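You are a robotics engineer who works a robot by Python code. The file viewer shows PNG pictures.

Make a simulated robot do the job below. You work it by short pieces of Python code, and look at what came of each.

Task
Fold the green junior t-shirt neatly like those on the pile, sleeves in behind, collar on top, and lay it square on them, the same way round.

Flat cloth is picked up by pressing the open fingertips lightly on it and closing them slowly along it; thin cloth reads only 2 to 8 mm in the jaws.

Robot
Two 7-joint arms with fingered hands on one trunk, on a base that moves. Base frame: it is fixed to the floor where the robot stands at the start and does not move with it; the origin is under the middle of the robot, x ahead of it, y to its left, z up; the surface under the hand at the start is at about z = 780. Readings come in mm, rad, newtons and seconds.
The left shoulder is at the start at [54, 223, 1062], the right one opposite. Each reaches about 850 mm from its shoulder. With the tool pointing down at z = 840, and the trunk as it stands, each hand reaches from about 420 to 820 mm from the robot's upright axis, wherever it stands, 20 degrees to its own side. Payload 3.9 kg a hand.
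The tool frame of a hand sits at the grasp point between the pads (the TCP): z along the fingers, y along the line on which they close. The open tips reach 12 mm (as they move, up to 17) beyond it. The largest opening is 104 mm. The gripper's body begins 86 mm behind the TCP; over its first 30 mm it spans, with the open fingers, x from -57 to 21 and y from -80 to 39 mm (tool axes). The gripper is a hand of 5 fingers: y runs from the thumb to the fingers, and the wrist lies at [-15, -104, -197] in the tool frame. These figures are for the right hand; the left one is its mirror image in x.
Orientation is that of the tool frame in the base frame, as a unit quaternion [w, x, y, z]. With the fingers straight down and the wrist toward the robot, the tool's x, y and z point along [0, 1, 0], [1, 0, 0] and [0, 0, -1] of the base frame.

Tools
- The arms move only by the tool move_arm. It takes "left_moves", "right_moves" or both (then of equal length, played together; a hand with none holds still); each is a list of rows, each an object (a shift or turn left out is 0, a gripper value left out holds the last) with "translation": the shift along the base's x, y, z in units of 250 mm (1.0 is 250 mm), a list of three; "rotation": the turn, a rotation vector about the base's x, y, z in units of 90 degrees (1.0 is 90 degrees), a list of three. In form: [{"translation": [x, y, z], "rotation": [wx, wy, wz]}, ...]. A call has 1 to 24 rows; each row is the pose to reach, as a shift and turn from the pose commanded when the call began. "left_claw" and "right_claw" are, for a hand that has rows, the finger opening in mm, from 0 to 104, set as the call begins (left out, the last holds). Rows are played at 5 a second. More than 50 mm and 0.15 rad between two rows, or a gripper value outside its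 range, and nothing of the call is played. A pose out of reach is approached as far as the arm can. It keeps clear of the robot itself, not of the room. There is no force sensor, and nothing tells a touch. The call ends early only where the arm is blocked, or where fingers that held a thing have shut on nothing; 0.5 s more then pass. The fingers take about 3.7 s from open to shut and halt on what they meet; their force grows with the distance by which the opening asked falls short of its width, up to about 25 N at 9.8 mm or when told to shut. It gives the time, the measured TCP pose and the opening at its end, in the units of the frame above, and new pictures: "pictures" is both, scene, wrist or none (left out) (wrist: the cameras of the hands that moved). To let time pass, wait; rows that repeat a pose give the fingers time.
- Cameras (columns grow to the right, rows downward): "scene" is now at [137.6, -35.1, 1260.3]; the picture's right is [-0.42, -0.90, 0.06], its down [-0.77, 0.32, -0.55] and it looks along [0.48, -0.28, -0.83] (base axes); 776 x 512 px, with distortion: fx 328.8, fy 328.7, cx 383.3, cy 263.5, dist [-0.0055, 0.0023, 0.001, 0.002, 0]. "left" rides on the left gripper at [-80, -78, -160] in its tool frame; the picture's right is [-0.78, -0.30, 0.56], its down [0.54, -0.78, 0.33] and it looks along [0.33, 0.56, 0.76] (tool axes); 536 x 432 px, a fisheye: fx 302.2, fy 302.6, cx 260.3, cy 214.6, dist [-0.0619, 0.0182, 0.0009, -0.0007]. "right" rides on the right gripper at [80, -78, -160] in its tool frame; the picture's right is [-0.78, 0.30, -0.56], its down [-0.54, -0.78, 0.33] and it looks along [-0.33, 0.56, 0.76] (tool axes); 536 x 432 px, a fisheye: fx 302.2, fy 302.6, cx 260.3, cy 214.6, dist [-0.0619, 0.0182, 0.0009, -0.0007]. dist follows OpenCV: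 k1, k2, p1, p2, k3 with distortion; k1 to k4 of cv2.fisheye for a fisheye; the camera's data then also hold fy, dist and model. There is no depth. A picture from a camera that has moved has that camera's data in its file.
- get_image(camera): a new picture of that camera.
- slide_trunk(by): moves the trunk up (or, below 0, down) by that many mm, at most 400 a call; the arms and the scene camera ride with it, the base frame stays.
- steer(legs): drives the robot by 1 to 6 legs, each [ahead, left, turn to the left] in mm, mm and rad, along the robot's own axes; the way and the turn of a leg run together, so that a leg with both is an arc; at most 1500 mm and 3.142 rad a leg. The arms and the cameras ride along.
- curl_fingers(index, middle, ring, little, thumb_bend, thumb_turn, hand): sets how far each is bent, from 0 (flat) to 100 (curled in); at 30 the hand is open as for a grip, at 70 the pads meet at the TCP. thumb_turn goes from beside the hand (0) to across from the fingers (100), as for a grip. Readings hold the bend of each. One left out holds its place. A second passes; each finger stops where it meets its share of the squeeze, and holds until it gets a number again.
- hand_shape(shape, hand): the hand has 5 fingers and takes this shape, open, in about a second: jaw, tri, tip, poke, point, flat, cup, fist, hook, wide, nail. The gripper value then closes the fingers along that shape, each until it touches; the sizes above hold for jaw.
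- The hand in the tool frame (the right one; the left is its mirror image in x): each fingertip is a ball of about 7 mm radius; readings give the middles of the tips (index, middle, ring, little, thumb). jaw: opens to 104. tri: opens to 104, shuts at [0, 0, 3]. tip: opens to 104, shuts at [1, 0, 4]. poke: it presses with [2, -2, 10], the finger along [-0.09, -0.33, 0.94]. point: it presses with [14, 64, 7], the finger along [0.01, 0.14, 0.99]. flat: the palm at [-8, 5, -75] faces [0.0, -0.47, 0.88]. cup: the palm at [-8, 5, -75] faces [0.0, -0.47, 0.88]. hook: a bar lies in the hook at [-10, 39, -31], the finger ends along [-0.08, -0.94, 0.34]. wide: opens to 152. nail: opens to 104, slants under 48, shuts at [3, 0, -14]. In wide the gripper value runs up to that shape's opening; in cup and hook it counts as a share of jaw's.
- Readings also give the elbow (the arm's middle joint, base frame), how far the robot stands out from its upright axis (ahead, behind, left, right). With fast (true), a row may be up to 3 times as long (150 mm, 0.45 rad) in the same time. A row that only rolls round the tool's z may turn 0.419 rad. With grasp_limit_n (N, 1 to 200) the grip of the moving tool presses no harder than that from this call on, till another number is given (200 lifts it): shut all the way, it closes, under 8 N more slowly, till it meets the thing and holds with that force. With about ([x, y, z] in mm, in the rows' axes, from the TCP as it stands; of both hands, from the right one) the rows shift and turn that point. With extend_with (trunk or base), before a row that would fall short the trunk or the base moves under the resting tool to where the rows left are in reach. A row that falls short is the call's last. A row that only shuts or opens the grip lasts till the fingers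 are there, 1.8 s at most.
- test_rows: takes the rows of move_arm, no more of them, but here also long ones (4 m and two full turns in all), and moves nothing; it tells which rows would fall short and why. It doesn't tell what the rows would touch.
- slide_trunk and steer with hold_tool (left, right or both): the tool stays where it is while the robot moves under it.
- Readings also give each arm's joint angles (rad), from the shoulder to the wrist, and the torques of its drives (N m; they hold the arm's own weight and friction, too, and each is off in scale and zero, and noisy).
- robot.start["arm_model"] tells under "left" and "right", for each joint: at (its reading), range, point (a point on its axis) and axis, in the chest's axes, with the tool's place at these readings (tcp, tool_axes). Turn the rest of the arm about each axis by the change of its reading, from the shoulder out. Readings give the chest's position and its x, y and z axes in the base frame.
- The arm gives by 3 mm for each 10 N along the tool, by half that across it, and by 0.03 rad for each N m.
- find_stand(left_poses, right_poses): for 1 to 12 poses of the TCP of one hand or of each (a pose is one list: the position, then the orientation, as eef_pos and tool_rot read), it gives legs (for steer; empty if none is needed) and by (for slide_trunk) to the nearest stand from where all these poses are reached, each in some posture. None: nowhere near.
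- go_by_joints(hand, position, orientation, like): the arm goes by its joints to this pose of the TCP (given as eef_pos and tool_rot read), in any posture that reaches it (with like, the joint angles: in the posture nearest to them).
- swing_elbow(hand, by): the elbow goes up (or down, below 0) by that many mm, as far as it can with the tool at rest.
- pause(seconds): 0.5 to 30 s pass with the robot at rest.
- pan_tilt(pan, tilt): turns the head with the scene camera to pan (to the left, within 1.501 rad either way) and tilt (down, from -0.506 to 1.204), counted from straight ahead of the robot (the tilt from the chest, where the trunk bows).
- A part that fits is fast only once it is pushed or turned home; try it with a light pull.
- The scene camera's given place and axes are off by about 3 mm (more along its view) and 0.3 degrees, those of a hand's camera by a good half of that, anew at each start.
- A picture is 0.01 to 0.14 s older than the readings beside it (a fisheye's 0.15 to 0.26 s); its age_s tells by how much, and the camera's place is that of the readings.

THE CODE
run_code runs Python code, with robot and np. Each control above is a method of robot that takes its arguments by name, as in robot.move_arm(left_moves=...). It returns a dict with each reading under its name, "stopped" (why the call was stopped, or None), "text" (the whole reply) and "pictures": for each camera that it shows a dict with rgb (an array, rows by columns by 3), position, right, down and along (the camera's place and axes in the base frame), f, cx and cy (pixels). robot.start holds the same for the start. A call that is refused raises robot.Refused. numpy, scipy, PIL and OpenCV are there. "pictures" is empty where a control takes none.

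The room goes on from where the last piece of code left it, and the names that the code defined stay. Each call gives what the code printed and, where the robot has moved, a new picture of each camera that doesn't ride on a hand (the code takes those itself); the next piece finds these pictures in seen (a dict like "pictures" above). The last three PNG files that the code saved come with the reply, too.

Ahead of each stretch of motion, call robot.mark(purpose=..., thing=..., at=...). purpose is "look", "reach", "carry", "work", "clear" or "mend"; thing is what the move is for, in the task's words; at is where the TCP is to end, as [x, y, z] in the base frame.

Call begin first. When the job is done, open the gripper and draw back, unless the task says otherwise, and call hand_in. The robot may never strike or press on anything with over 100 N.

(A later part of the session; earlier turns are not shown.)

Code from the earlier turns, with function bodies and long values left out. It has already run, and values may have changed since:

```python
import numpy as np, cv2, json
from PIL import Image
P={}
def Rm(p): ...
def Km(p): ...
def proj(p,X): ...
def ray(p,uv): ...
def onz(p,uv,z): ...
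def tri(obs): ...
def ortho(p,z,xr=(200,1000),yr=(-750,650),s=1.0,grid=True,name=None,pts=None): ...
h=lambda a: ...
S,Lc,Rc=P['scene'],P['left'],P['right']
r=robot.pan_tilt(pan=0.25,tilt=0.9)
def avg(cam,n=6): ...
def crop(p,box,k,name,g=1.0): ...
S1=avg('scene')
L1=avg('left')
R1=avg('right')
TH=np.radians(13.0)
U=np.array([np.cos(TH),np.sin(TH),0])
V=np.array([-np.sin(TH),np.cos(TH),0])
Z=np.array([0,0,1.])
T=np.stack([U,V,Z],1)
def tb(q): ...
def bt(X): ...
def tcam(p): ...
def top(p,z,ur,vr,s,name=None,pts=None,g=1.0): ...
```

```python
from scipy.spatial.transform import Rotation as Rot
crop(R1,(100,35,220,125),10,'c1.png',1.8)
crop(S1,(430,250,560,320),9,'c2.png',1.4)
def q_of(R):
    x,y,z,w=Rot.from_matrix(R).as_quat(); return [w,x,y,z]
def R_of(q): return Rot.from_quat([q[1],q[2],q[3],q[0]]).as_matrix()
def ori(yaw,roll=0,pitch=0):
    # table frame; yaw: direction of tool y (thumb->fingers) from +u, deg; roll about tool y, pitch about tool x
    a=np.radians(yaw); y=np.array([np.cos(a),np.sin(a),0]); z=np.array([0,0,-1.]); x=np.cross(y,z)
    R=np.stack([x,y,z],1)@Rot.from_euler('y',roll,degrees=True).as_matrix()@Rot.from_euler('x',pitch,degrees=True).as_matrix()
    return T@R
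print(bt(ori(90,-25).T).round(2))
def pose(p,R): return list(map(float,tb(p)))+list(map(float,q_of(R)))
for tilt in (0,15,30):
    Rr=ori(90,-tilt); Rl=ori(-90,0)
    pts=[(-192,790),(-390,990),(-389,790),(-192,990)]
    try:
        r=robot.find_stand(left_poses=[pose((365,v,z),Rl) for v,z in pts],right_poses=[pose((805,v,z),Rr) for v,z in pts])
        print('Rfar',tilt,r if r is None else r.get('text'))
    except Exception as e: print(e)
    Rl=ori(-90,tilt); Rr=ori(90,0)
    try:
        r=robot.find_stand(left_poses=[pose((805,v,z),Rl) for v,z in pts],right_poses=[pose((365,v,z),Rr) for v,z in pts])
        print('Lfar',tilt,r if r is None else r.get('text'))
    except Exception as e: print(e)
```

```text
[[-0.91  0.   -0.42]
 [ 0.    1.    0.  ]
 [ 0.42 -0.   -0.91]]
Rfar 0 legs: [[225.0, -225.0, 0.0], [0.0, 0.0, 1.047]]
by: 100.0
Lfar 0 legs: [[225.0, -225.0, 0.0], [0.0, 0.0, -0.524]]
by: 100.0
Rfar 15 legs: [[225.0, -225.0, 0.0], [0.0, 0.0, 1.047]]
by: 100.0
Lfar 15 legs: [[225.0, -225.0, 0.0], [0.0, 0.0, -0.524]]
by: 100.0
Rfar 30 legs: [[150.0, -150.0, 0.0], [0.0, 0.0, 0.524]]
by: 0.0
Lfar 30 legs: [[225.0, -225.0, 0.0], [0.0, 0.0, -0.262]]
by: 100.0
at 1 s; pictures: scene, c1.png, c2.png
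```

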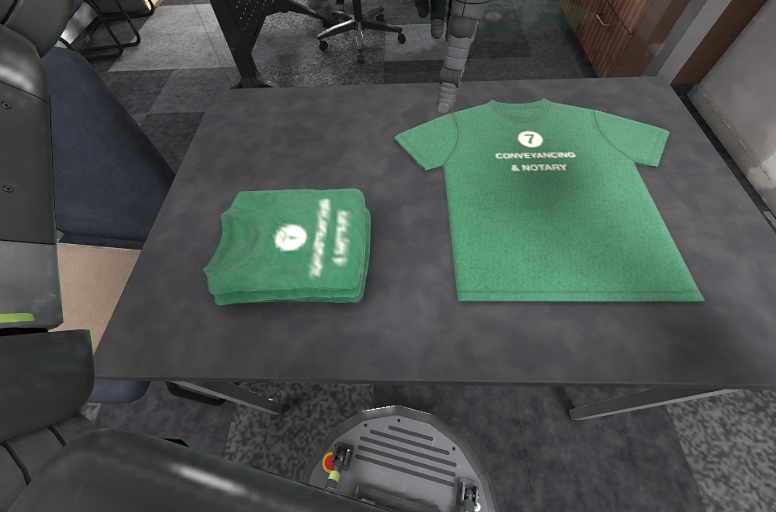

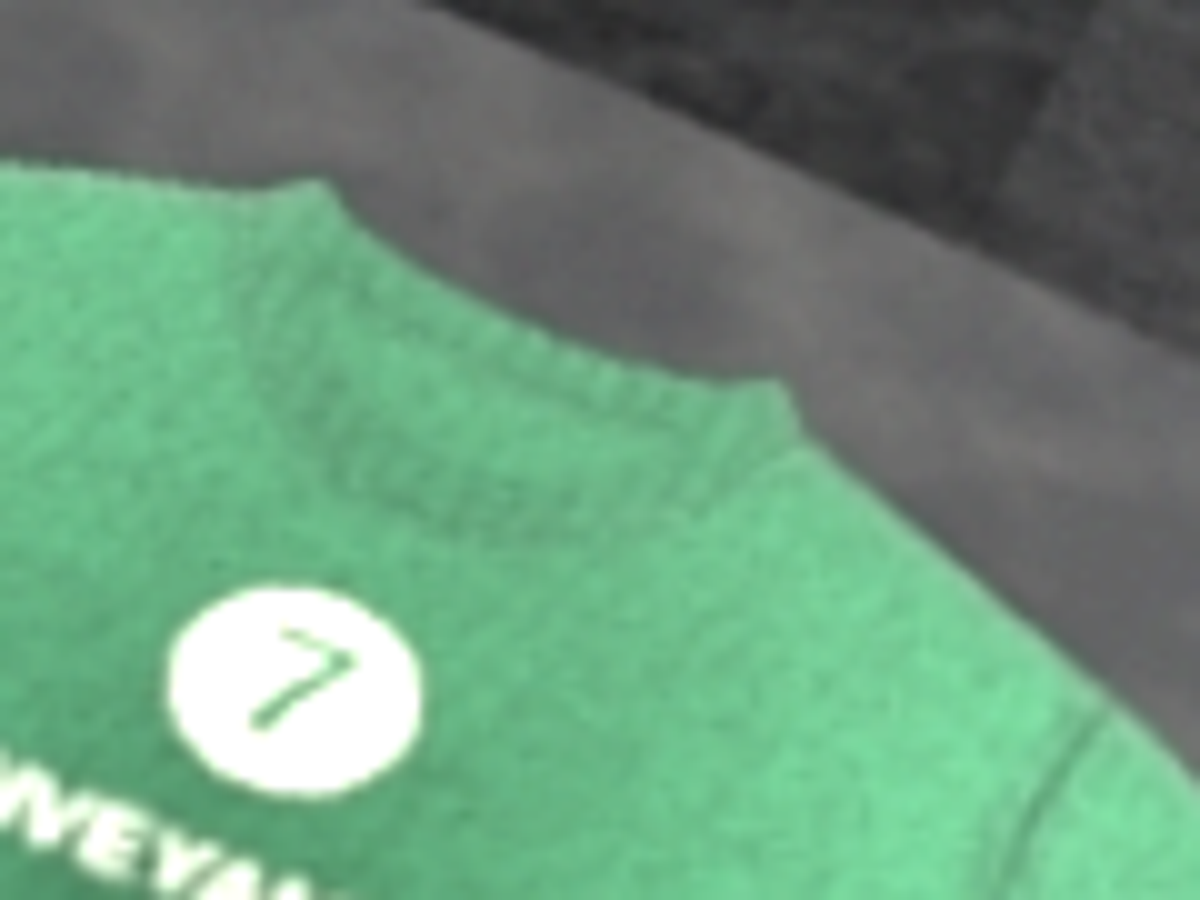

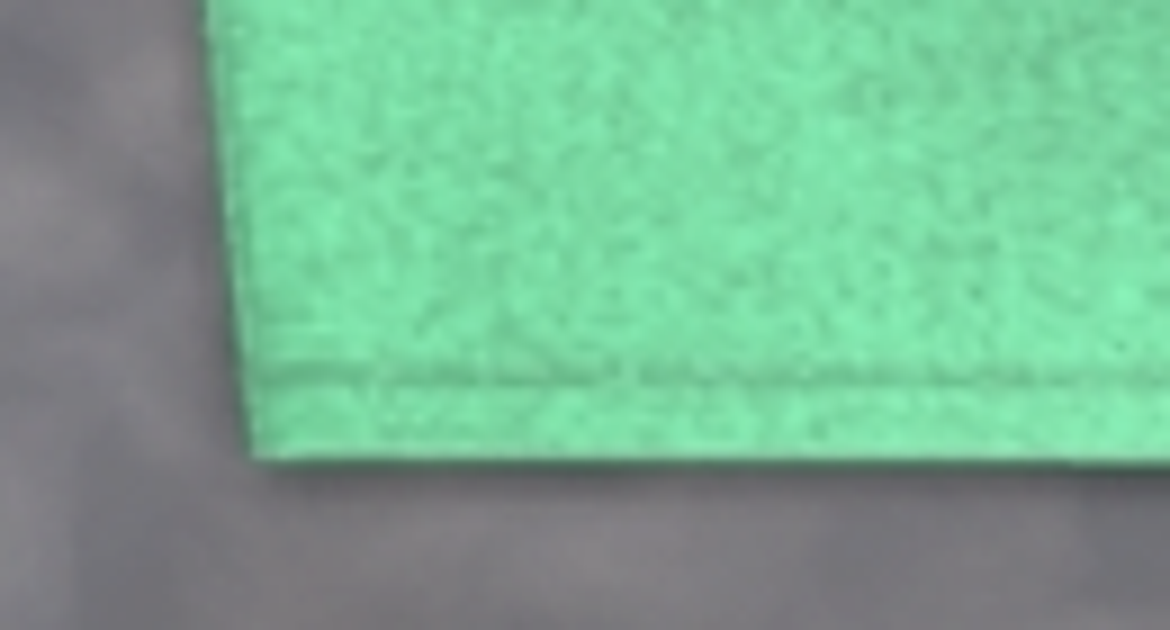

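```python
from scipy.optimize import least_squares
AM=robot.start['arm_model']
def rod(a,t):
    K=np.array([[0,-a[2],a[1]],[a[2],0,-a[0]],[-a[1],a[0],0]]); return np.eye(3)+np.sin(t)*K+(1-np.cos(t))*K@K
AMn={h_:dict(at=np.array(m['at']),rg=np.array(m['range']),pt=np.array(m['point']),ax=np.array(m['axis'])/np.linalg.norm(m['axis'],axis=1,keepdims=True),tcp=np.array(m['tcp']),R=np.array(m['tool_axes']).T) for h_,m in AM.items()}
def fk(hd,q):
    m=AMn[hd];R=np.eye(3);t=np.zeros(3);pts=[];axs=[]
    for i in range(7):
        pts.append(R@m['pt'][i]+t); axs.append(R@m['ax'][i])
        Ri=rod(m['ax'][i],q[i]-m['at'][i]); t=t+R@(m['pt'][i]-Ri@m['pt'][i]); R=R@Ri
    return R@m['tcp']+t,R@m['R'],np.array(pts),np.array(axs)
C0=np.array(robot.start['chest position'])-np.array([1.9,1.2,0]); CA0=np.array(robot.start['chest axes']).T
def chest(u,v,head_deg,dz=0):
    Rz=rod(Z,np.radians(head_deg)+TH); return tb((u,v,0))+Rz@C0+np.array([0,0,dz]),Rz@CA0
def ik(hd,p,R,ch,q0,it=60):
    c,A=ch; pc=A.T@(p-c); Rc=A.T@R; q=np.array(q0,float); rg=AMn[hd]['rg']; mid=rg.mean(1); hf=(rg[:,1]-rg[:,0])/2
    for k in range(it):
        x,Rx,pts,axs=fk(hd,q)
        e=np.r_[(pc-x)/300,Rot.from_matrix(Rc@Rx.T).as_rotvec()]
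        J=np.r_[np.cross(axs,x-pts).T/300,axs.T]
        Jp=J.T@np.linalg.inv(J@J.T+1e-3*np.eye(6))
        g=-((q-mid)/hf)**5*0.3*(k<it-12)
        dq=Jp@e+(np.eye(7)-np.linalg.pinv(J)@J)@g
        n=np.abs(dq).max(); 
        if n>0.3: dq*=0.3/n
        q=np.clip(q+dq,rg[:,0]+0.02,rg[:,1]-0.02)
    x,Rx,pts,axs=fk(hd,q)
    err=np.linalg.norm(pc-x)+300*np.linalg.norm(Rot.from_matrix(Rc@Rx.T).as_rotvec())
    mg=np.minimum(q-rg[:,0],rg[:,1]-q)
    return q,err,mg,bt(c+A@pts[3])
QL=np.array(robot.start['left_joint angles']);QR=np.array(robot.start['right_joint angles'])
pts=[(-192,790),(-390,990),(-389,790),(-192,990)]
for st in [(60,-200,20),(60,-250,20),(60,-200,30),(60,-280,30),(60,-200,40),(80,-250,15),(30,-250,30)]:
  for tilt in (15,25):
    ch=chest(*st); out=[]
    for hd,u,R,q0 in (('left',365,ori(-90),QL),('right',805,ori(90,-tilt),QR)):
        res=[ik(hd,tb((u,v,z)),R,ch,q0) for v,z in pts]
        out.append((hd,[round(r[1]) for r in res],[(int(r[2].argmin())+1,round(r[2].min(),2)) for r in res]))
    print(st,tilt,out)
```

```text
(60, -200, 20) 15 [('left', [0, 0, 0, 0], [(4, np.float64(0.51)), (2, np.float64(0.08)), (2, np.float64(0.1)), (4, np.float64(0.56))]), ('right', [585, 587, 660, 521], [(7, np.float64(0.02)), (7, np.float64(0.02)), (7, np.float64(0.02)), (7, np.float64(0.02))])]
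(60, -200, 20) 25 [('left', [0, 0, 0, 0], [(4, np.float64(0.51)), (2, np.float64(0.08)), (2, np.float64(0.1)), (4, np.float64(0.56))]), ('right', [479, 578, 658, 435], [(7, np.float64(0.02)), (7, np.float64(0.02)), (7, np.float64(0.02)), (7, np.float64(0.02))])]
(60, -250, 20) 15 [('left', [0, 0, 0, 0], [(4, np.float64(0.46)), (2, np.float64(0.22)), (2, np.float64(0.25)), (4, np.float64(0.51))]), ('right', [567, 589, 659, 504], [(7, np.float64(0.02)), (7, np.float64(0.02)), (7, np.float64(0.02)), (7, np.float64(0.02))])]
(60, -250, 20) 25 [('left', [0, 0, 0, 0], [(4, np.float64(0.46)), (2, np.float64(0.22)), (2, np.float64(0.25)), (4, np.float64(0.51))]), ('right', [465, 519, 586, 428], [(7, np.float64(0.02)), (7, np.float64(0.02)), (7, np.float64(0.02)), (7, np.float64(0.02))])]
(60, -200, 30) 15 [('left', [0, 69, 69, 0], [(2, np.float64(0.51)), (2, np.float64(0.02)), (2, np.float64(0.02)), (2, np.float64(0.46))]), ('right', [462, 583, 666, 412], [(7, np.float64(0.02)), (7, np.float64(0.02)), (7, np.float64(0.02)), (7, np.float64(0.02))])]
(60, -200, 30) 25 [('left', [0, 69, 69, 0], [(2, np.float64(0.51)), (2, np.float64(0.02)), (2, np.float64(0.02)), (2, np.float64(0.46))]), ('right', [423, 521, 595, 383], [(7, np.float64(0.02)), (7, np.float64(0.02)), (7, np.float64(0.02)), (7, np.float64(0.02))])]
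(60, -280, 30) 15 [('left', [0, 0, 0, 0], [(4, np.float64(0.59)), (2, np.float64(0.15)), (2, np.float64(0.17)), (4, np.float64(0.64))]), ('right', [441, 477, 540, 401], [(7, np.float64(0.02)), (7, np.float64(0.02)), (7, np.float64(0.02)), (7, np.float64(0.02))])]
(60, -280, 30) 25 [('left', [0, 0, 0, 0], [(4, np.float64(0.59)), (2, np.float64(0.15)), (2, np.float64(0.17)), (4, np.float64(0.64))]), ('right', [380, 453, 515, 356], [(7, np.float64(0.02)), (7, np.float64(0.02)), (7, np.float64(0.02)), (7, np.float64(0.02))])]
(60, -200, 40) 15 [('left', [0, 169, 182, 0], [(2, np.float64(0.33)), (2, np.float64(0.02)), (2, np.float64(0.02)), (2, np.float64(0.29))]), ('right', [428, 524, 606, 375], [(7, np.float64(0.02)), (7, np.float64(0.02)), (7, np.float64(0.02)), (7, np.float64(0.02))])]
(60, -200, 40) 25 [('left', [0, 169, 182, 0], [(2, np.float64(0.33)), (2, np.float64(0.02)), (2, np.float64(0.02)), (2, np.float64(0.29))]), ('right', [400, 511, 621, 361], [(7, np.float64(0.02)), (7, np.float64(0.02)), (7, np.float64(0.02)), (7, np.float64(0.02))])]
(80, -250, 15) 15 [('left', [0, 0, 0, 0], [(4, np.float64(0.32)), (2, np.float64(0.31)), (2, np.float64(0.33)), (4, np.float64(0.37))]), ('right', [561, 581, 650, 488], [(7, np.float64(0.02)), (7, np.float64(0.02)), (7, np.float64(0.02)), (7, np.float64(0.02))])]
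(80, -250, 15) 25 [('left', [0, 0, 0, 0], [(4, np.float64(0.32)), (2, np.float64(0.31)), (2, np.float64(0.33)), (4, np.float64(0.37))]), ('right', [455, 504, 568, 420], [(7, np.float64(0.02)), (7, np.float64(0.02)), (7, np.float64(0.02)), (7, np.float64(0.02))])]
(30, -250, 30) 15 [('left', [0, 0, 0, 0], [(2, np.float64(0.59)), (2, np.float64(0.04)), (2, np.float64(0.06)), (2, np.float64(0.54))]), ('right', [573, 581, 663, 506], [(7, np.float64(0.02)), (7, np.float64(0.02)), (7, np.float64(0.02)), (7, np.float64(0.02))])]
(30, -250, 30) 25 [('left', [0, 0, 0, 0], [(2, np.float64(0.59)), (2, np.float64(0.04)), (2, np.float64(0.06)), (2, np.float64(0.54))]), ('right', [465, 539, 610, 425], [(7, np.float64(0.02)), (7, np.float64(0.02)), (7, np.float64(0.02)), (7, np.float64(0.02))])]
at 1 s; pictures: none, as the robot has not moved
```

```python
def flip(q):
    q=np.array(q,float); w=lambda a:(a+np.pi)%(2*np.pi)-np.pi
    q[4]=w(q[4]+np.pi); q[5]=-q[5]; q[6]=w(q[6]+np.pi); return q
QLf,QRf=flip(QL),flip(QR); print(QLf,QRf)
def rep(hd,plist,ch,q0):
    q=q0;E=[];M=[]
    for p,R in plist:
        q,e,mg,el=ik(hd,tb(p),R,ch,q); E.append(int(e)); M.append(f"j{mg.argmin()+1}:{mg.min():.2f}")
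    return f"{E} {' '.join(M)} q={np.round(q,1).tolist()} el={el.round().tolist()}"
for st in [(60,-250,15),(60,-250,25),(60,-300,30),(80,-280,20)]:
  for tilt in (15,25):
    ch=chest(*st)
    print(st,tilt,'R far flip',rep('right',[((805,v,z),ori(90,-tilt)) for v,z in pts],ch,QRf))
for st in [(60,-330,-15),(60,-330,-25),(60,-280,-30),(80,-300,-20)]:
  ch=chest(*st)
  for tilt in (15,25):
    print(st,tilt,'L far',rep('left',[((805,v,z),ori(-90,tilt)) for v,z in pts],ch,QL))
  for y in (90,60,-90):
    print(st,y,'R near',rep('right',[((365,v,z),ori(y)) for v,z in pts],ch,QR))
  print(st,'R near flip',rep('right',[((365,v,z),ori(90)) for v,z in pts],ch,QRf))
```

```text
[ 2.157       0.44       -1.389       1.838      -1.73359265  1.707
 -1.77359265] [ 1.749       1.159      -0.932       1.908       1.36659265 -1.7
  0.65959265]
(60, -250, 15) 15 R far flip [0, 0, 0, 1] j4:0.36 j6:0.47 j4:0.65 j4:0.09 q=[1.9, 0.0, -0.5, 0.1, 1.0, -1.4, -1.3] el=[479.0, -372.0, 1126.0]
(60, -250, 15) 25 R far flip [0, 0, 0, 0] j2:0.73 j6:0.63 j6:0.89 j2:0.70 q=[1.7, 0.3, -1.0, 0.8, 1.4, -1.3, -1.1] el=[496.0, -450.0, 1070.0]
(60, -250, 25) 15 R far flip [0, 0, 0, 0] j4:0.84 j6:0.50 j6:0.77 j6:0.62 q=[1.7, 0.5, -1.0, 0.8, 1.6, -1.4, -1.0] el=[529.0, -447.0, 1075.0]
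(60, -250, 25) 25 R far flip [0, 0, 0, 0] j2:1.05 j6:0.65 j6:0.96 j6:0.74 q=[1.7, 0.6, -1.0, 1.1, 1.4, -1.3, -0.9] el=[526.0, -480.0, 1055.0]
(60, -300, 30) 15 R far flip [0, 0, 0, 0] j4:0.88 j6:0.54 j6:0.84 j6:0.65 q=[1.7, 0.6, -1.0, 0.9, 1.5, -1.4, -0.9] el=[545.0, -468.0, 1073.0]
(60, -300, 30) 25 R far flip [0, 0, 0, 0] j2:1.09 j6:0.69 j6:1.05 j6:0.76 q=[1.7, 0.7, -1.0, 1.1, 1.4, -1.2, -0.8] el=[544.0, -498.0, 1055.0]
(80, -280, 20) 15 R far flip [0, 0, 0, 0] j4:0.77 j6:0.54 j6:0.80 j6:0.65 q=[1.7, 0.3, -1.0, 0.7, 1.5, -1.4, -1.0] el=[532.0, -456.0, 1081.0]
(80, -280, 20) 25 R far flip [0, 0, 0, 0] j2:0.88 j6:0.68 j6:0.98 j6:0.77 q=[1.7, 0.5, -1.0, 1.0, 1.4, -1.2, -0.9] el=[533.0, -491.0, 1061.0]
(60, -330, -15) 15 L far [0, 2, 0, 0] j4:0.64 j4:0.09 j4:0.35 j6:0.46 q=[1.8, 0.6, -1.0, 0.6, 1.6, -1.5, -1.4] el=[485.0, -48.0, 1086.0]
(60, -330, -15) 25 L far [0, 0, 0, 0] j4:0.93 j2:0.71 j2:0.72 j6:0.63 q=[1.7, 0.7, -1.0, 0.9, 1.6, -1.4, -1.3] el=[470.0, -1.0, 1058.0]
(60, -330, -15) 90 R near [18, 83, 160, 32] j7:0.02 j7:0.02 j7:0.02 j7:0.02 q=[1.8, -0.1, -1.2, 1.7, -1.5, 1.2, -3.0] el=[378.0, -583.0, 1090.0]
(60, -330, -15) 60 R near [0, 0, 0, 0] j2:0.26 j4:0.27 j4:0.21 j2:0.32 q=[2.1, -0.1, -1.5, 1.9, -1.6, 1.0, -2.3] el=[350.0, -592.0, 1196.0]
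(60, -330, -15) -90 R near [246, 0, 0, 211] j2:0.02 j6:0.20 j2:0.16 j2:0.02 q=[2.5, -0.4, -1.7, 1.1, -0.9, 2.0, -0.2] el=[297.0, -480.0, 1265.0]
(60, -330, -15) R near flip [0, 0, 0, 0] j2:0.33 j4:0.44 j4:0.39 j2:0.30 q=[1.9, -0.1, -1.3, 1.7, 1.8, -1.1, 0.0] el=[373.0, -593.0, 1123.0]
(60, -330, -25) 15 L far [0, 0, 0, 0] j6:0.81 j6:0.63 j4:0.83 j6:0.50 q=[1.7, 0.9, -1.0, 0.9, 1.7, -1.5, -1.2] el=[498.0, -12.0, 1071.0]
(60, -330, -25) 25 L far [0, 0, 0, 0] j6:1.04 j6:0.76 j2:1.04 j6:0.64 q=[1.6, 1.0, -0.9, 1.2, 1.7, -1.4, -1.2] el=[481.0, 20.0, 1050.0]
(60, -330, -25) 90 R near [91, 127, 207, 78] j7:0.02 j7:0.02 j7:0.02 j7:0.02 q=[1.7, -0.3, -1.2, 1.6, -1.5, 1.3, -3.0] el=[340.0, -573.0, 1071.0]
(60, -330, -25) 60 R near [0, 0, 0, 0] j2:0.12 j7:0.22 j4:0.34 j2:0.18 q=[2.1, -0.2, -1.4, 1.8, -1.5, 1.0, -2.5] el=[310.0, -592.0, 1195.0]
(60, -330, -25) -90 R near [341, 0, 0, 284] j2:0.02 j2:0.15 j2:0.02 j2:0.02 q=[2.6, -0.4, -1.6, 1.1, -0.9, 2.0, -0.3] el=[240.0, -506.0, 1293.0]
(60, -330, -25) R near flip [0, 0, 0, 0] j2:0.16 j4:0.59 j4:0.54 j2:0.14 q=[1.9, -0.3, -1.3, 1.6, 1.9, -1.1, -0.1] el=[331.0, -590.0, 1133.0]
(60, -280, -30) 15 L far [0, 0, 0, 0] j6:0.90 j6:0.65 j4:0.87 j6:0.54 q=[1.7, 1.0, -1.0, 1.0, 1.7, -1.5, -1.1] el=[513.0, 25.0, 1065.0]
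(60, -280, -30) 25 L far [0, 0, 0, 0] j5:1.12 j6:0.78 j2:1.08 j6:0.68 q=[1.6, 1.1, -0.9, 1.3, 1.6, -1.3, -1.1] el=[498.0, 52.0, 1048.0]
(60, -280, -30) 90 R near [138, 171, 270, 105] j7:0.02 j7:0.02 j7:0.02 j7:0.02 q=[1.6, -0.3, -1.1, 1.7, -1.5, 1.4, -3.0] el=[316.0, -554.0, 1045.0]
(60, -280, -30) 60 R near [0, 0, 0, 0] j2:0.19 j7:0.03 j7:0.23 j2:0.25 q=[2.1, -0.1, -1.4, 1.8, -1.5, 1.0, -2.6] el=[286.0, -590.0, 1179.0]
(60, -280, -30) -90 R near [288, 0, 0, 228] j2:0.02 j2:0.21 j2:0.09 j2:0.02 q=[2.6, -0.4, -1.6, 1.2, -0.9, 1.9, -0.3] el=[221.0, -470.0, 1296.0]
(60, -280, -30) R near flip [0, 0, 0, 0] j2:0.23 j6:0.63 j4:0.59 j2:0.20 q=[1.9, -0.2, -1.3, 1.7, 1.9, -1.1, -0.2] el=[305.0, -583.0, 1122.0]
(80, -300, -20) 15 L far [0, 0, 0, 0] j6:0.84 j6:0.65 j4:0.77 j6:0.54 q=[1.7, 0.8, -1.0, 1.0, 1.7, -1.5, -1.1] el=[508.0, 16.0, 1069.0]
(80, -300, -20) 25 L far [0, 0, 0, 0] j6:1.06 j6:0.79 j2:0.87 j6:0.68 q=[1.6, 0.9, -1.0, 1.2, 1.6, -1.3, -1.1] el=[494.0, 46.0, 1050.0]
(80, -300, -20) 90 R near [25, 95, 194, 36] j7:0.02 j7:0.02 j7:0.02 j7:0.02 q=[1.8, -0.1, -1.2, 1.8, -1.5, 1.3, -3.0] el=[376.0, -580.0, 1080.0]
(80, -300, -20) 60 R near [0, 0, 0, 0] j2:0.27 j4:0.25 j4:0.19 j2:0.34 q=[2.1, -0.1, -1.4, 2.0, -1.6, 1.0, -2.4] el=[345.0, -592.0, 1196.0]
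(80, -300, -20) -90 R near [230, 0, 0, 181] j2:0.02 j6:0.22 j2:0.17 j2:0.02 q=[2.6, -0.4, -1.6, 1.3, -0.8, 1.9, -0.2] el=[288.0, -465.0, 1281.0]
(80, -300, -20) R near flip [0, 0, 0, 0] j2:0.34 j4:0.43 j4:0.37 j2:0.31 q=[1.9, -0.1, -1.3, 1.8, 1.8, -1.1, 0.0] el=[368.0, -593.0, 1124.0]
at 1 s; pictures: none, as the robot has not moved
```

```python
print(bt(onz(S,[(598,223),(500,157),(395,80),(693,289),(605,226),(485,160),(470,146),(448,350)],0)).round())
print(bt(onz(R1,[(342,141),(340,375),(335,430)],0)).round())
top(S,0,(-400,1800),(-1500,300),0.55,'c.png',g=1.3);
crop(S,(380,0,776,330),3,'c1.png',1.3)
```

```text
[[  272. -1729.     0.]
 [  930. -1698.     0.]
 [ 1958. -1709.     0.]
 [ -228. -1740.     0.]
 [  238. -1741.     0.]
 [  963. -1598.     0.]
 [ 1107. -1618.     0.]
 [  259.  -599.     0.]]
[[ 2036. -1736.     0.]
 [  275. -1733.     0.]
 [  -88. -1747.     0.]]
at 1 s; pictures: c.png, c1.png
```

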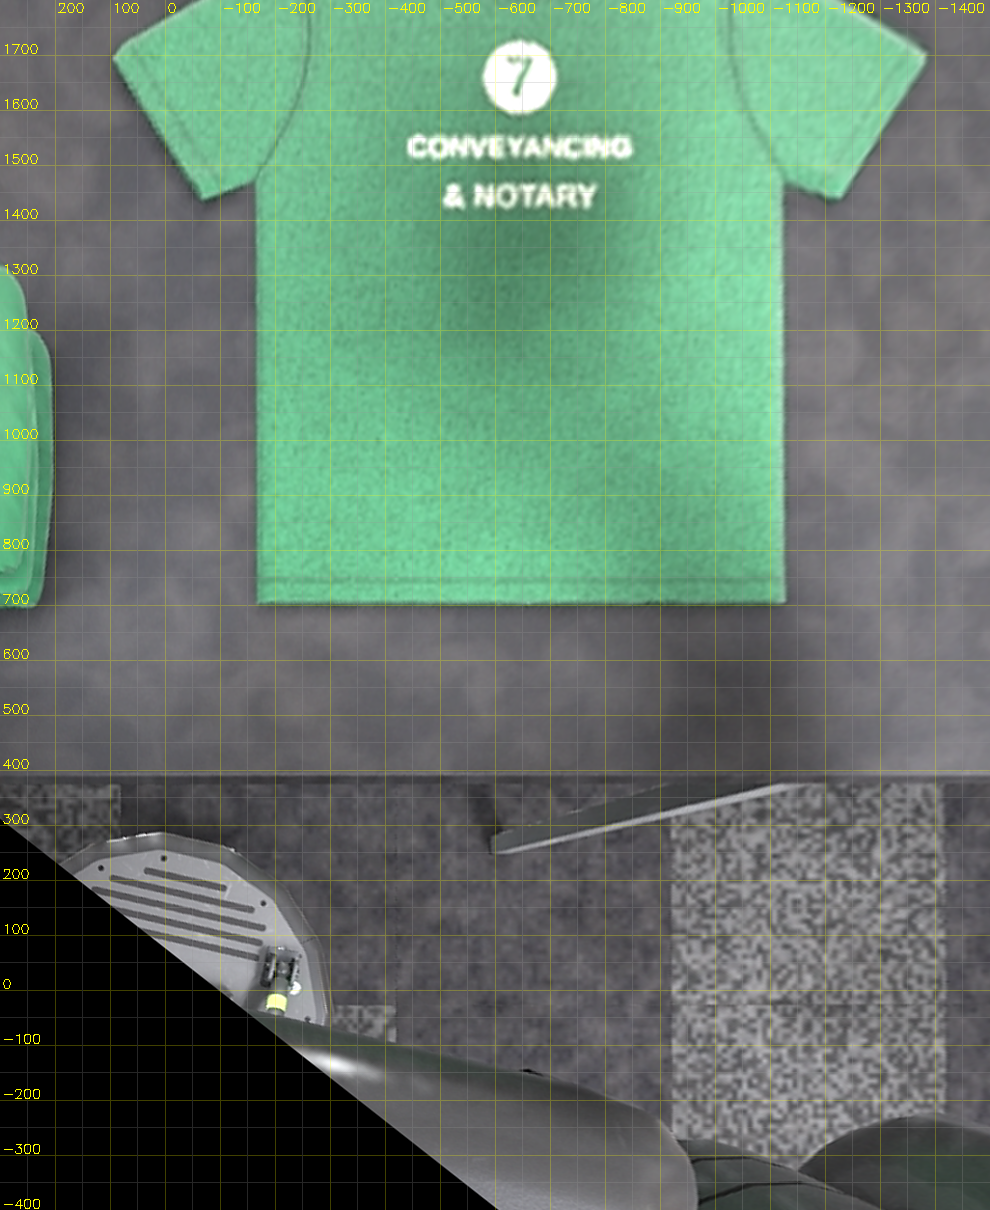

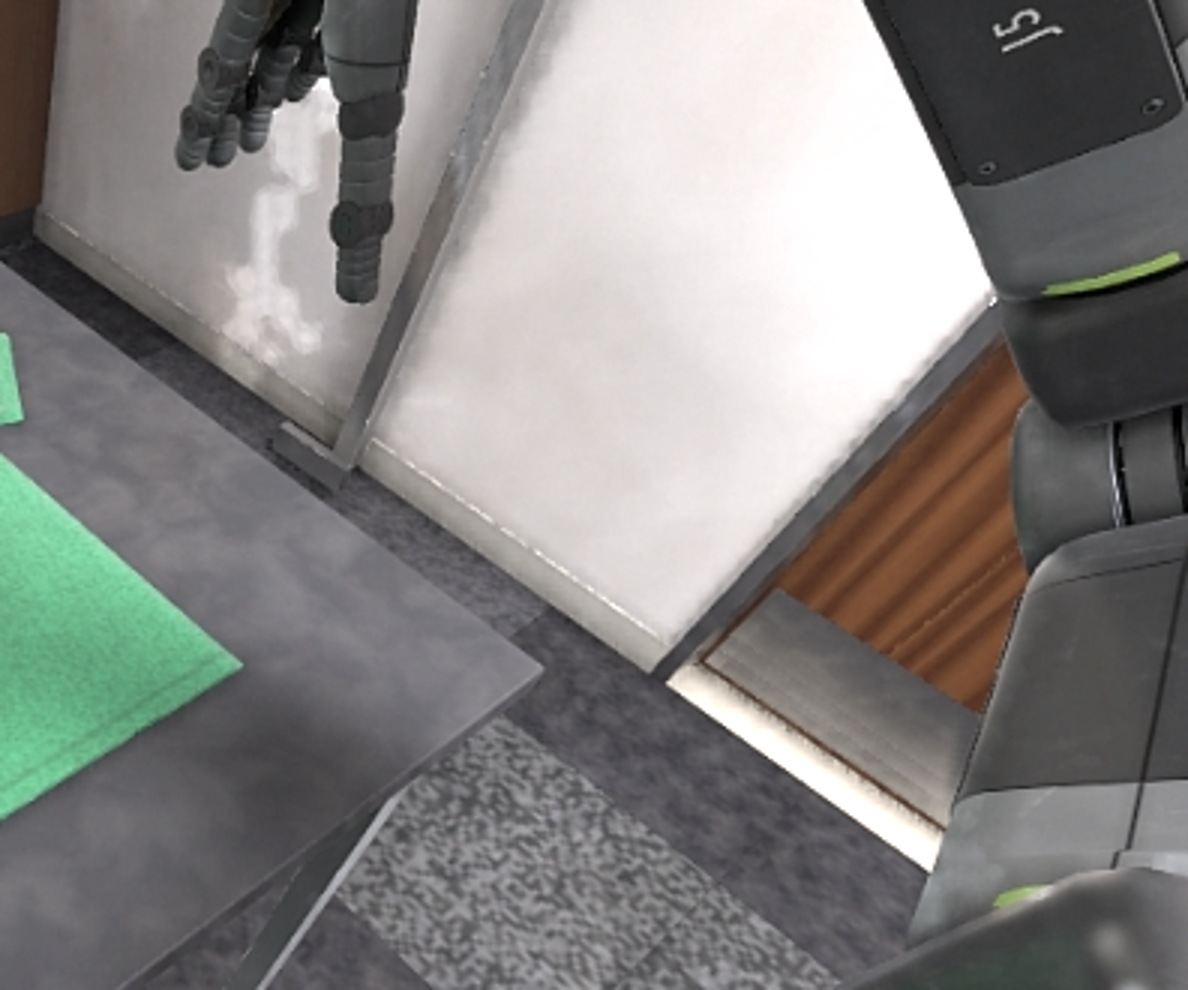

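```python
pts=[(-185,790),(-380,985),(-392,790),(-200,985)]
for st in [(60,-310,28),(75,-310,25),(75,-330,30),(60,-330,35)]:
    ch=chest(*st); print(st)
    for tilt in (0,10):
        print('  R far',tilt,rep('right',[((803,v,z),ori(90,-tilt)) for v,z in pts],ch,QRf))
    print('  L near',rep('left',[((368,v,z),ori(-90)) for v,z in pts],ch,QL))
    print('  L3',rep('left',[((588,-215,z),ori(0,20)) for z in (790,1090)],ch,QL))
    print('  R3',rep('right',[((588,-365,z),ori(0,-20)) for z in (790,1090)],ch,QRf))
print(bt(ori(0,20).T).round(2))
for st in [(60,-310,28),(60,-200,45),(30,-100,40),(0,-100,45),(30,-150,55),(60,-200,60)]:
    ch=chest(*st); print(st)
    print('  L',rep('left',[((362,v,z),ori(90,20)) for v,z in ((300,1090),(170,960),(40,845))],ch,QL))
    print('  R',rep('right',[((512,v,z),ori(90,-20)) for v,z in ((300,1090),(170,960),(40,845))],ch,QRf))
```

```text
(60, -310, 28)
  R far 0 [13, 1606, 1701, 1632] j4:0.02 j4:0.02 j4:0.02 j4:0.02 q=[2.9, -0.4, -0.6, 0.1, 1.7, -2.0, -3.0] el=[225.0, -326.0, 1350.0]
  R far 10 [0, 0, 0, 0] j4:0.62 j6:0.49 j6:0.75 j6:0.59 q=[1.8, 0.4, -1.0, 0.6, 1.5, -1.4, -1.0] el=[537.0, -451.0, 1085.0]
  L near [0, 0, 0, 0] j4:0.57 j2:0.28 j2:0.28 j4:0.62 q=[1.7, 0.4, -1.2, 1.9, 2.0, -1.4, -0.5] el=[234.0, 142.0, 1067.0]
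  L3 [0, 0] j2:0.21 j2:0.17 q=[2.3, -0.2, -1.5, 1.1, 1.4, -1.5, 0.7] el=[283.0, -48.0, 1225.0]
  R3 [0, 0] j6:0.24 j6:0.08 q=[2.6, 0.8, -1.9, 1.9, 1.5, -1.9, 1.3] el=[461.0, -610.0, 1233.0]
(75, -310, 25)
  R far 0 [16, 1562, 1680, 1588] j4:0.02 j4:0.02 j4:0.02 j4:0.02 q=[2.9, -0.4, -0.6, 0.1, 1.7, -2.0, -3.0] el=[239.0, -335.0, 1350.0]
  R far 10 [0, 0, 0, 0] j4:0.65 j6:0.51 j6:0.76 j6:0.60 q=[1.8, 0.4, -1.0, 0.7, 1.5, -1.4, -1.0] el=[543.0, -460.0, 1083.0]
  L near [0, 0, 0, 0] j4:0.47 j2:0.34 j2:0.34 j4:0.51 q=[1.7, 0.4, -1.1, 2.0, 2.0, -1.4, -0.4] el=[253.0, 152.0, 1066.0]
  L3 [0, 0] j2:0.29 j2:0.27 q=[2.3, -0.1, -1.6, 1.2, 1.4, -1.5, 0.8] el=[301.0, -31.0, 1235.0]
  R3 [0, 0] j6:0.24 j6:0.11 q=[2.6, 0.8, -1.9, 1.9, 1.5, -1.9, 1.3] el=[462.0, -612.0, 1244.0]
(75, -330, 30)
  R far 0 [0, 0, 0, 0] j4:0.33 j6:0.38 j6:0.62 j4:0.26 q=[1.8, 0.3, -0.9, 0.3, 1.5, -1.5, -1.0] el=[546.0, -417.0, 1108.0]
  R far 10 [0, 0, 0, 0] j4:0.78 j6:0.53 j6:0.80 j6:0.61 q=[1.7, 0.5, -1.0, 0.8, 1.6, -1.4, -0.9] el=[559.0, -479.0, 1077.0]
  L near [0, 0, 0, 0] j4:0.55 j2:0.32 j2:0.32 j4:0.59 q=[1.7, 0.4, -1.2, 1.9, 2.0, -1.4, -0.5] el=[225.0, 135.0, 1066.0]
  L3 [0, 0] j2:0.24 j2:0.21 q=[2.3, -0.2, -1.5, 1.2, 1.4, -1.5, 0.7] el=[284.0, -46.0, 1229.0]
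  R3 [0, 0] j6:0.21 j6:0.06 q=[2.6, 0.8, -1.9, 2.0, 1.5, -1.9, 1.3] el=[482.0, -612.0, 1242.0]
(60, -330, 35)
  R far 0 [0, 0, 0, 0] j4:0.42 j6:0.37 j6:0.62 j4:0.36 q=[1.8, 0.5, -1.0, 0.4, 1.6, -1.6, -1.0] el=[551.0, -422.0, 1100.0]
  R far 10 [0, 0, 0, 0] j4:0.81 j6:0.51 j6:0.81 j6:0.60 q=[1.7, 0.6, -1.0, 0.8, 1.6, -1.4, -0.9] el=[559.0, -477.0, 1074.0]
  L near [0, 0, 0, 0] j4:0.68 j2:0.22 j2:0.22 j6:0.60 q=[1.7, 0.3, -1.2, 1.8, 2.0, -1.4, -0.6] el=[201.0, 119.0, 1069.0]
  L3 [0, 0] j2:0.11 j2:0.07 q=[2.3, -0.3, -1.5, 1.0, 1.4, -1.5, 0.6] el=[261.0, -73.0, 1217.0]
  R3 [0, 1] j6:0.19 j6:0.02 q=[2.6, 0.9, -1.9, 2.0, 1.5, -2.0, 1.3] el=[485.0, -610.0, 1227.0]
[[-0.    0.94  0.34]
 [ 1.   -0.    0.  ]
 [-0.    0.34 -0.94]]
(60, -310, 28)
  L [0, 0, 0] j6:0.05 j6:0.12 j6:0.24 q=[2.1, 0.3, -2.1, 1.8, 1.7, -1.8, 2.3] el=[224.0, 123.0, 1176.0]
  R [363, 1403, 1533] j2:0.02 j4:0.02 j4:0.02 q=[2.9, -0.4, -0.6, 0.1, 1.8, -1.8, -3.0] el=[225.0, -326.0, 1350.0]
(60, -200, 45)
  L [0, 0, 0] j6:0.09 j6:0.19 j2:0.13 q=[2.1, -0.3, -2.0, 1.5, 1.8, -1.8, 2.3] el=[221.0, 126.0, 1167.0]
  R [0, 0, 0] j2:0.38 j6:0.73 j4:0.34 q=[1.5, 0.9, -1.4, 2.2, 0.9, -1.2, 0.4] el=[579.0, -342.0, 1011.0]
(30, -100, 40)
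  L [0, 0, 37] j6:0.04 j6:0.15 j2:0.02 q=[2.0, -0.4, -1.9, 1.4, 1.8, -1.9, 2.4] el=[237.0, 181.0, 1135.0]
  R [0, 0, 0] j2:0.63 j4:0.62 j4:0.24 q=[1.4, 1.1, -1.3, 2.3, 1.0, -1.1, 0.2] el=[514.0, -362.0, 1013.0]
(0, -100, 45)
  L [0, 0, 129] j6:0.02 j6:0.09 j2:0.02 q=[1.9, -0.4, -1.8, 1.1, 1.6, -2.0, 2.3] el=[186.0, 202.0, 1107.0]
  R [0, 0, 0] j6:0.65 j4:0.61 j4:0.26 q=[1.3, 1.3, -1.2, 2.3, 1.0, -1.0, 0.2] el=[488.0, -366.0, 1025.0]
(30, -150, 55)
  L [0, 0, 127] j6:0.05 j2:0.06 j2:0.02 q=[1.9, -0.4, -1.8, 1.2, 1.5, -2.0, 2.2] el=[161.0, 180.0, 1106.0]
  R [0, 0, 0] j6:0.61 j4:0.54 j4:0.15 q=[1.3, 1.4, -1.2, 2.4, 0.9, -1.1, 0.4] el=[549.0, -354.0, 1035.0]
(60, -200, 60)
  L [0, 0, 76] j6:0.10 j2:0.12 j2:0.02 q=[1.9, -0.4, -1.8, 1.3, 1.5, -1.9, 2.1] el=[161.0, 138.0, 1118.0]
  R [0, 0, 0] j6:0.60 j4:0.57 j4:0.13 q=[1.4, 1.3, -1.3, 2.4, 0.8, -1.2, 0.5] el=[600.0, -332.0, 1030.0]
at 1 s; pictures: none, as the robot has not moved
```

```python
LAST=dict(robot.start)
def show(r,keys=('left','right')):
    global LAST
    LAST=r
    print('t',r['time_s'],'stopped',r['stopped'])
    for hd in keys:
        print(hd,'tcp(uvz)',bt(r[hd+'_eef_pos']).round(1),'w',r[hd+'_gripper_width'],'q',r[hd+'_joint angles'],'tq',r[hd+'_joint torques'])
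def leg_to(u,v,hdeg,cur):
    x,y,h0=cur; th=np.radians(hdeg)+TH-h0
    d=rod(Z,-h0)@(tb((u,v,0))-np.array([x,y,0]))
    if abs(th)<1e-3: return [float(d[0]),float(d[1]),0.]
    M=np.array([[np.sin(th),-(1-np.cos(th))],[1-np.cos(th),np.sin(th)]])/th
    a=np.linalg.solve(M,d[:2]); return [float(a[0]),float(a[1]),float(th)]
leg=leg_to(68,-315,28,robot.start['robot x, y, heading']); print(leg)
robot.mark(purpose='reach',thing='green junior t-shirt',at=tb((798,-192,795)).tolist())
r=robot.steer(legs=[leg]); show(r); print(r['text'])
x,y,hh=r['robot x, y, heading']; print(bt((x,y,0)),np.degrees(hh-TH))
r=robot.pan_tilt(pan=-0.45,tilt=0.85); LAST=r
S2=avg('scene',4)
top(S2,779,(200,950),(-680,50),1.6,'a.png');
```

```text
[23.795887097768812, -328.56794996484746, 0.7105849933176751]
t 4.2 stopped None
left tcp(uvz) [ 467.6  -59.3 1073.2] w 103.6 q [2.157, 0.436, -1.389, 1.834, 1.408, -1.707, 1.368] tq [15.59, 0.93, 5.7, -1.88, -0.67, 0.09, -0.12]
right tcp(uvz) [ 645.9 -387.  1057.2] w 103.6 q [1.747, 1.161, -0.932, 1.906, -1.773, 1.7, -2.482] tq [12.23, -0.42, 7.0, -0.62, -0.44, -0.62, 0.14]
time_s: 4.2
left_eef_pos: [469.0, 47.4, 1073.2]
left_tool_rot: [-0.002, 0.42, 0.907, 0.0]
left_gripper_width: 103.6
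left_shape: jaw
left_bend: [30.0, 30.0, 30.0, 30.0, 30.0, 97.0]
left_fingertips: [[-5.8, 58.2, 3.1], [11.6, 59.1, 4.1], [28.6, 59.9, -0.2], [42.6, 57.3, -19.0], [0.2, -59.1, 2.2]]
left_joint angles: [2.157, 0.436, -1.389, 1.834, 1.408, -1.707, 1.368]
left_joint torques: [15.59, 0.93, 5.7, -1.88, -0.67, 0.09, -0.12]
left_elbow: [158.0, 186.0, 1194.0]
right_eef_pos: [716.4, -231.8, 1057.2]
right_tool_rot: [-0.003, 0.421, 0.907, 0.0]
right_gripper_width: 103.6
right_shape: jaw
right_bend: [30.0, 30.0, 30.0, 30.0, 30.0, 97.0]
right_fingertips: [[6.4, 58.4, 3.1], [-10.5, 58.9, 3.6], [-27.9, 58.4, 0.4], [-42.7, 57.7, -18.3], [-0.4, -58.4, 2.8]]
right_joint angles: [1.747, 1.161, -0.932, 1.906, -1.773, 1.7, -2.482]
right_joint torques: [12.23, -0.42, 7.0, -0.62, -0.44, -0.62, 0.14]
right_elbow: [617.0, -554.0, 1078.0]
trunk travel left (down, up): [-185.0, 206.0]
robot x, y, heading: [132.4, -285.8, 0.712]
stands out: [560.0, 420.0, 410.0, 600.0]
chest position: [143.8, -280.0, 1067.6]
chest axes: [[0.7529, 0.6401, -0.1533], [-0.6475, 0.7621, 0.0019], [0.1181, 0.0978, 0.9882]]
head pan, tilt: [0.25, 0.902]
[  64.71558525 -308.25848411    0.        ] 27.794595013314613
at 6 s; pictures: scene, a.png
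```

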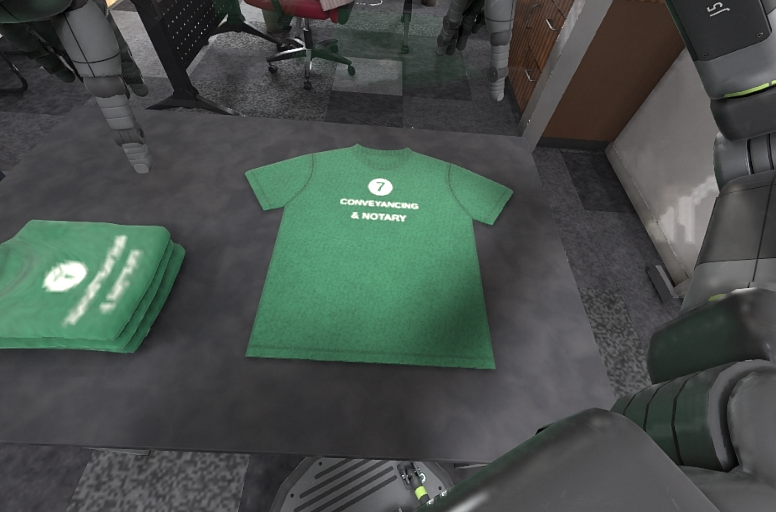

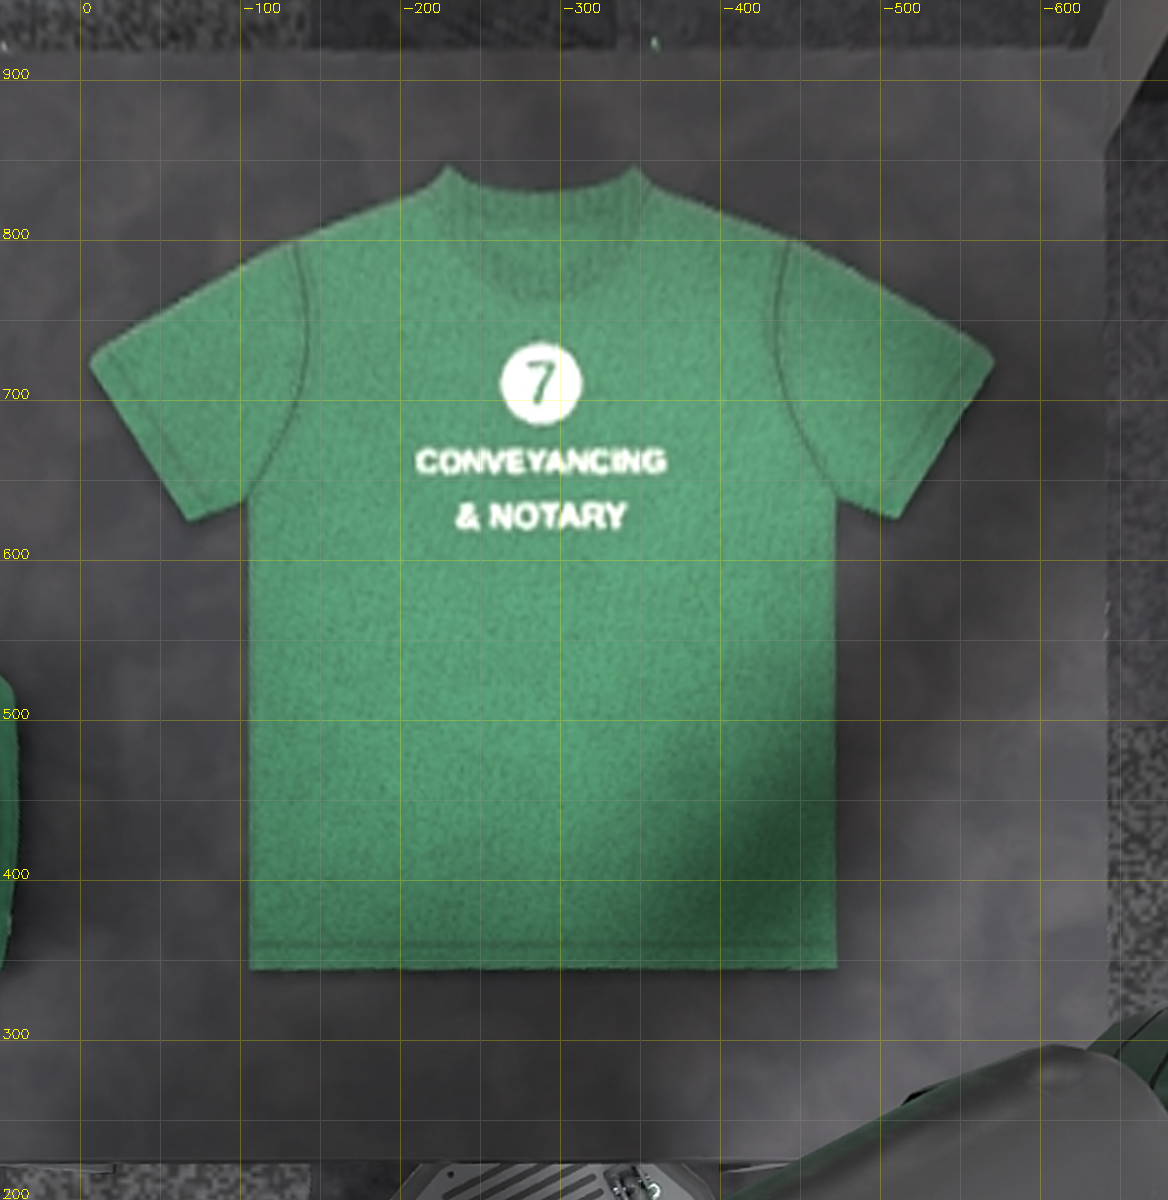

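```python
from scipy.spatial.transform import Slerp
CMD={}
def sync(r=None,hands=('left','right')):
    r=r or LAST
    for hd in hands: CMD[hd]=(np.array(r[hd+'_eef_pos'],float),R_of(r[hd+'_tool_rot']))
sync()
def rows_of(hd,plist):
    p0,R0=CMD[hd]
    return [dict(translation=((tb(p)-p0)/250).tolist(),rotation=(Rot.from_matrix(R@R0.T).as_rotvec()/(np.pi/2)).tolist()) for p,R in plist]
def slerp(R0,R1,s): return Rot.from_rotvec(s*Rot.from_matrix(R1@R0.T).as_rotvec()).as_matrix()@R0
def cur(hd): return bt(CMD[hd][0]),CMD[hd][1]
def ease(n):
    t=np.arange(1,n+1)/n; return 0.5*t+0.5*(0.5-0.5*np.cos(np.pi*t))
def line(a,b,n,e=True):
    ss=ease(n) if e else np.arange(1,n+1)/n
    return [(np.array(a[0],float)*(1-s)+np.array(b[0],float)*s,slerp(a[1],b[1],s)) for s in ss]
def move(L=None,R=None,lc=None,rc=None,test=False,**kw):
    a={}
    if L is not None: a['left_moves']=rows_of('left',L)
    if R is not None: a['right_moves']=rows_of('right',R)
    if test:
        r=robot.test_rows(**a); print(r['text']); return r
    if lc is not None: a['left_claw']=lc
    if rc is not None: a['right_claw']=rc
    r=robot.move_arm(**a,**kw)
    if L is not None: CMD['left']=(tb(L[-1][0]),L[-1][1])
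    if R is not None: CMD['right']=(tb(R[-1][0]),R[-1][1])
    global LAST; LAST=r
    print('t',r['time_s'],'stopped',r['stopped'])
    for hd,X in (('left',L),('right',R)):
        if X is not None:
            p=bt(r[hd+'_eef_pos']); dr=bt(Rot.from_matrix(R_of(r[hd+'_tool_rot'])@CMD[hd][1].T).as_rotvec())
            print(' ',hd,p.round(1),'err',(p-bt(CMD[hd][0])).round(1),dr.round(3),'w',r[hd+'_gripper_width'],'tq',r[hd+'_joint torques'])
    return r
def chest_now(r=None):
    r=r or LAST; return np.array(r['chest position']),np.array(r['chest axes']).T
def tips(hd,r=None):
    r=r or LAST
    return bt(np.array(r[hd+'_fingertips'])@R_of(r[hd+'_tool_rot']).T+np.array(r[hd+'_eef_pos']))
VC=-288.5; V1=VC+98; V2=VC-98
RF=ori(90,-10); RN=ori(-90)
ch=chest_now()
qg,e,mg,el=ik('right',tb((790,V1-20,880)),RF,ch,QRf); print(qg.round(2),e,mg.round(2),el)
q0=np.array(LAST['right_joint angles'])
for s in np.linspace(0,1,9):
    x,Rx,pts_,_=fk('right',q0*(1-s)+qg*s); print(round(s,2),bt(ch[0]+ch[1]@x).round(),bt(ch[0]+ch[1]@pts_[5]).round())
Lp=line(cur('left'),((365,V1,830),RN),20)
move(L=Lp,test=True);
```

```text
[ 1.52  0.56 -1.01  0.91  1.53 -1.26 -0.92] 6.634349540102614e-13 [1.45 0.97 1.56 0.88 1.33 0.75 2.08] [ 536.675557   -497.35587399 1014.20974408]
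0.0 [ 643. -386. 1059.] [ 557. -448. 1256.]
0.12 [ 600. -270. 1097.] [ 593. -434. 1249.]
0.25 [ 582. -203. 1195.] [ 628. -419. 1237.]
0.38 [ 636. -195. 1300.] [ 660. -402. 1220.]
0.5 [ 757. -224. 1338.] [ 690. -385. 1198.]
0.62 [ 883. -256. 1271.] [ 716. -368. 1173.]
0.75 [ 944. -264. 1124.] [ 738. -350. 1144.]
0.88 [ 905. -243.  970.] [ 757. -332. 1112.]
1.0 [ 790. -211.  880.] [ 770. -315. 1077.]
every row is in reach
left fingertips at the last pose, as now bent (base frame): [[404.0, -161.0, 828.0], [421.0, -158.0, 827.0], [438.0, -156.0, 831.0], [452.0, -149.0, 850.0], [384.0, -46.0, 829.0]]
at 6 s; pictures: scene
```

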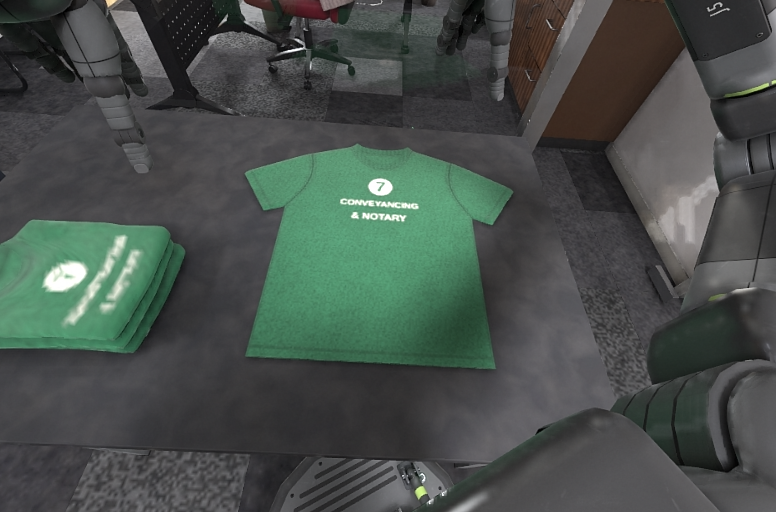

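```python
robot.mark(purpose='reach',thing='green junior t-shirt, hem at the left fold line',at=tb((364,V1,795)).tolist())
r=move(L=line(cur('left'),((364,V1,825),RN),19),lc=50)
print(r['left_fingertips'],r['left_joint angles'],r['left_elbow'])
robot.mark(purpose='reach',thing='green junior t-shirt, shoulder at the left fold line',at=tb((796,V1,795)).tolist())
try:
    r=robot.go_by_joints(hand='right',position=tb((790,V1-10,870)).tolist(),orientation=[float(a) for a in q_of(RF)],like=qg.tolist()); show(r); print(r['text'])
except robot.Refused as e: print('refused',e)
```

```text
t 10.5 stopped None
  left [ 362.8 -190.1  826.2] err [-1.2  0.4  1.2] [0.001 0.006 0.004] w 50.0 tq [15.13, 0.58, 6.41, 1.86, 0.56, 0.58, -0.09]
[[-5.9, 32.1, 3.7], [10.4, 31.5, 3.9], [26.8, 32.7, -0.2], [42.4, 34.2, -12.5], [0.5, -32.5, 3.0]] [1.492, 0.476, -1.438, 2.016, 1.74, -1.127, -0.586] [164.0, 207.0, 995.0]
t 16.1 stopped None
left tcp(uvz) [ 362.8 -189.9  826.3] w 50.0 q [1.491, 0.475, -1.44, 2.018, 1.737, -1.126, -0.585] tq [14.79, 0.11, 6.06, 1.54, 0.49, 0.57, -0.13]
right tcp(uvz) [ 790.4 -200.6  869.8] w 104.0 q [1.492, 0.536, -0.97, 0.904, 1.492, -1.26, -0.92] tq [20.55, 2.05, 6.35, 2.87, 0.36, 0.53, 0.15]
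time_s: 16.1
left_eef_pos: [396.2, -103.4, 826.3]
left_tool_rot: [0.0, 0.993, 0.115, -0.003]
left_gripper_width: 50.0
left_shape: jaw
left_bend: [51.0, 51.0, 51.0, 50.0, 51.0, 100.0]
left_fingertips: [[-5.9, 32.1, 3.7], [10.4, 31.5, 3.9], [26.8, 32.7, -0.2], [42.4, 34.2, -12.5], [0.5, -32.5, 3.0]]
left_joint angles: [1.491, 0.475, -1.44, 2.018, 1.737, -1.126, -0.585]
left_joint torques: [14.79, 0.11, 6.06, 1.54, 0.49, 0.57, -0.13]
left_elbow: [164.0, 206.0, 996.0]
right_eef_pos: [815.3, -17.6, 869.8]
right_tool_rot: [0.087, -0.114, 0.99, 0.01]
right_gripper_width: 104.0
right_shape: jaw
right_bend: [30.0, 30.0, 30.0, 30.0, 30.0, 97.0]
right_fingertips: [[6.4, 58.4, 3.1], [-10.5, 58.9, 3.6], [-27.9, 58.4, 0.4], [-42.7, 57.7, -18.3], [-0.4, -58.4, 2.8]]
right_joint angles: [1.492, 0.536, -0.97, 0.904, 1.492, -1.26, -0.92]
right_joint torques: [20.55, 2.05, 6.35, 2.87, 0.36, 0.53, 0.15]
right_elbow: [632.0, -356.0, 1007.0]
trunk travel left (down, up): [-185.0, 206.0]
robot x, y, heading: [132.5, -285.9, 0.712]
stands out: [770.0, 420.0, 420.0, 450.0]
chest position: [143.9, -278.5, 1067.5]
chest axes: [[0.7528, 0.6399, -0.1544], [-0.6476, 0.762, 0.0008], [0.1182, 0.0994, 0.988]]
head pan, tilt: [-0.45, 0.85]
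at 16 s; pictures: scene
```

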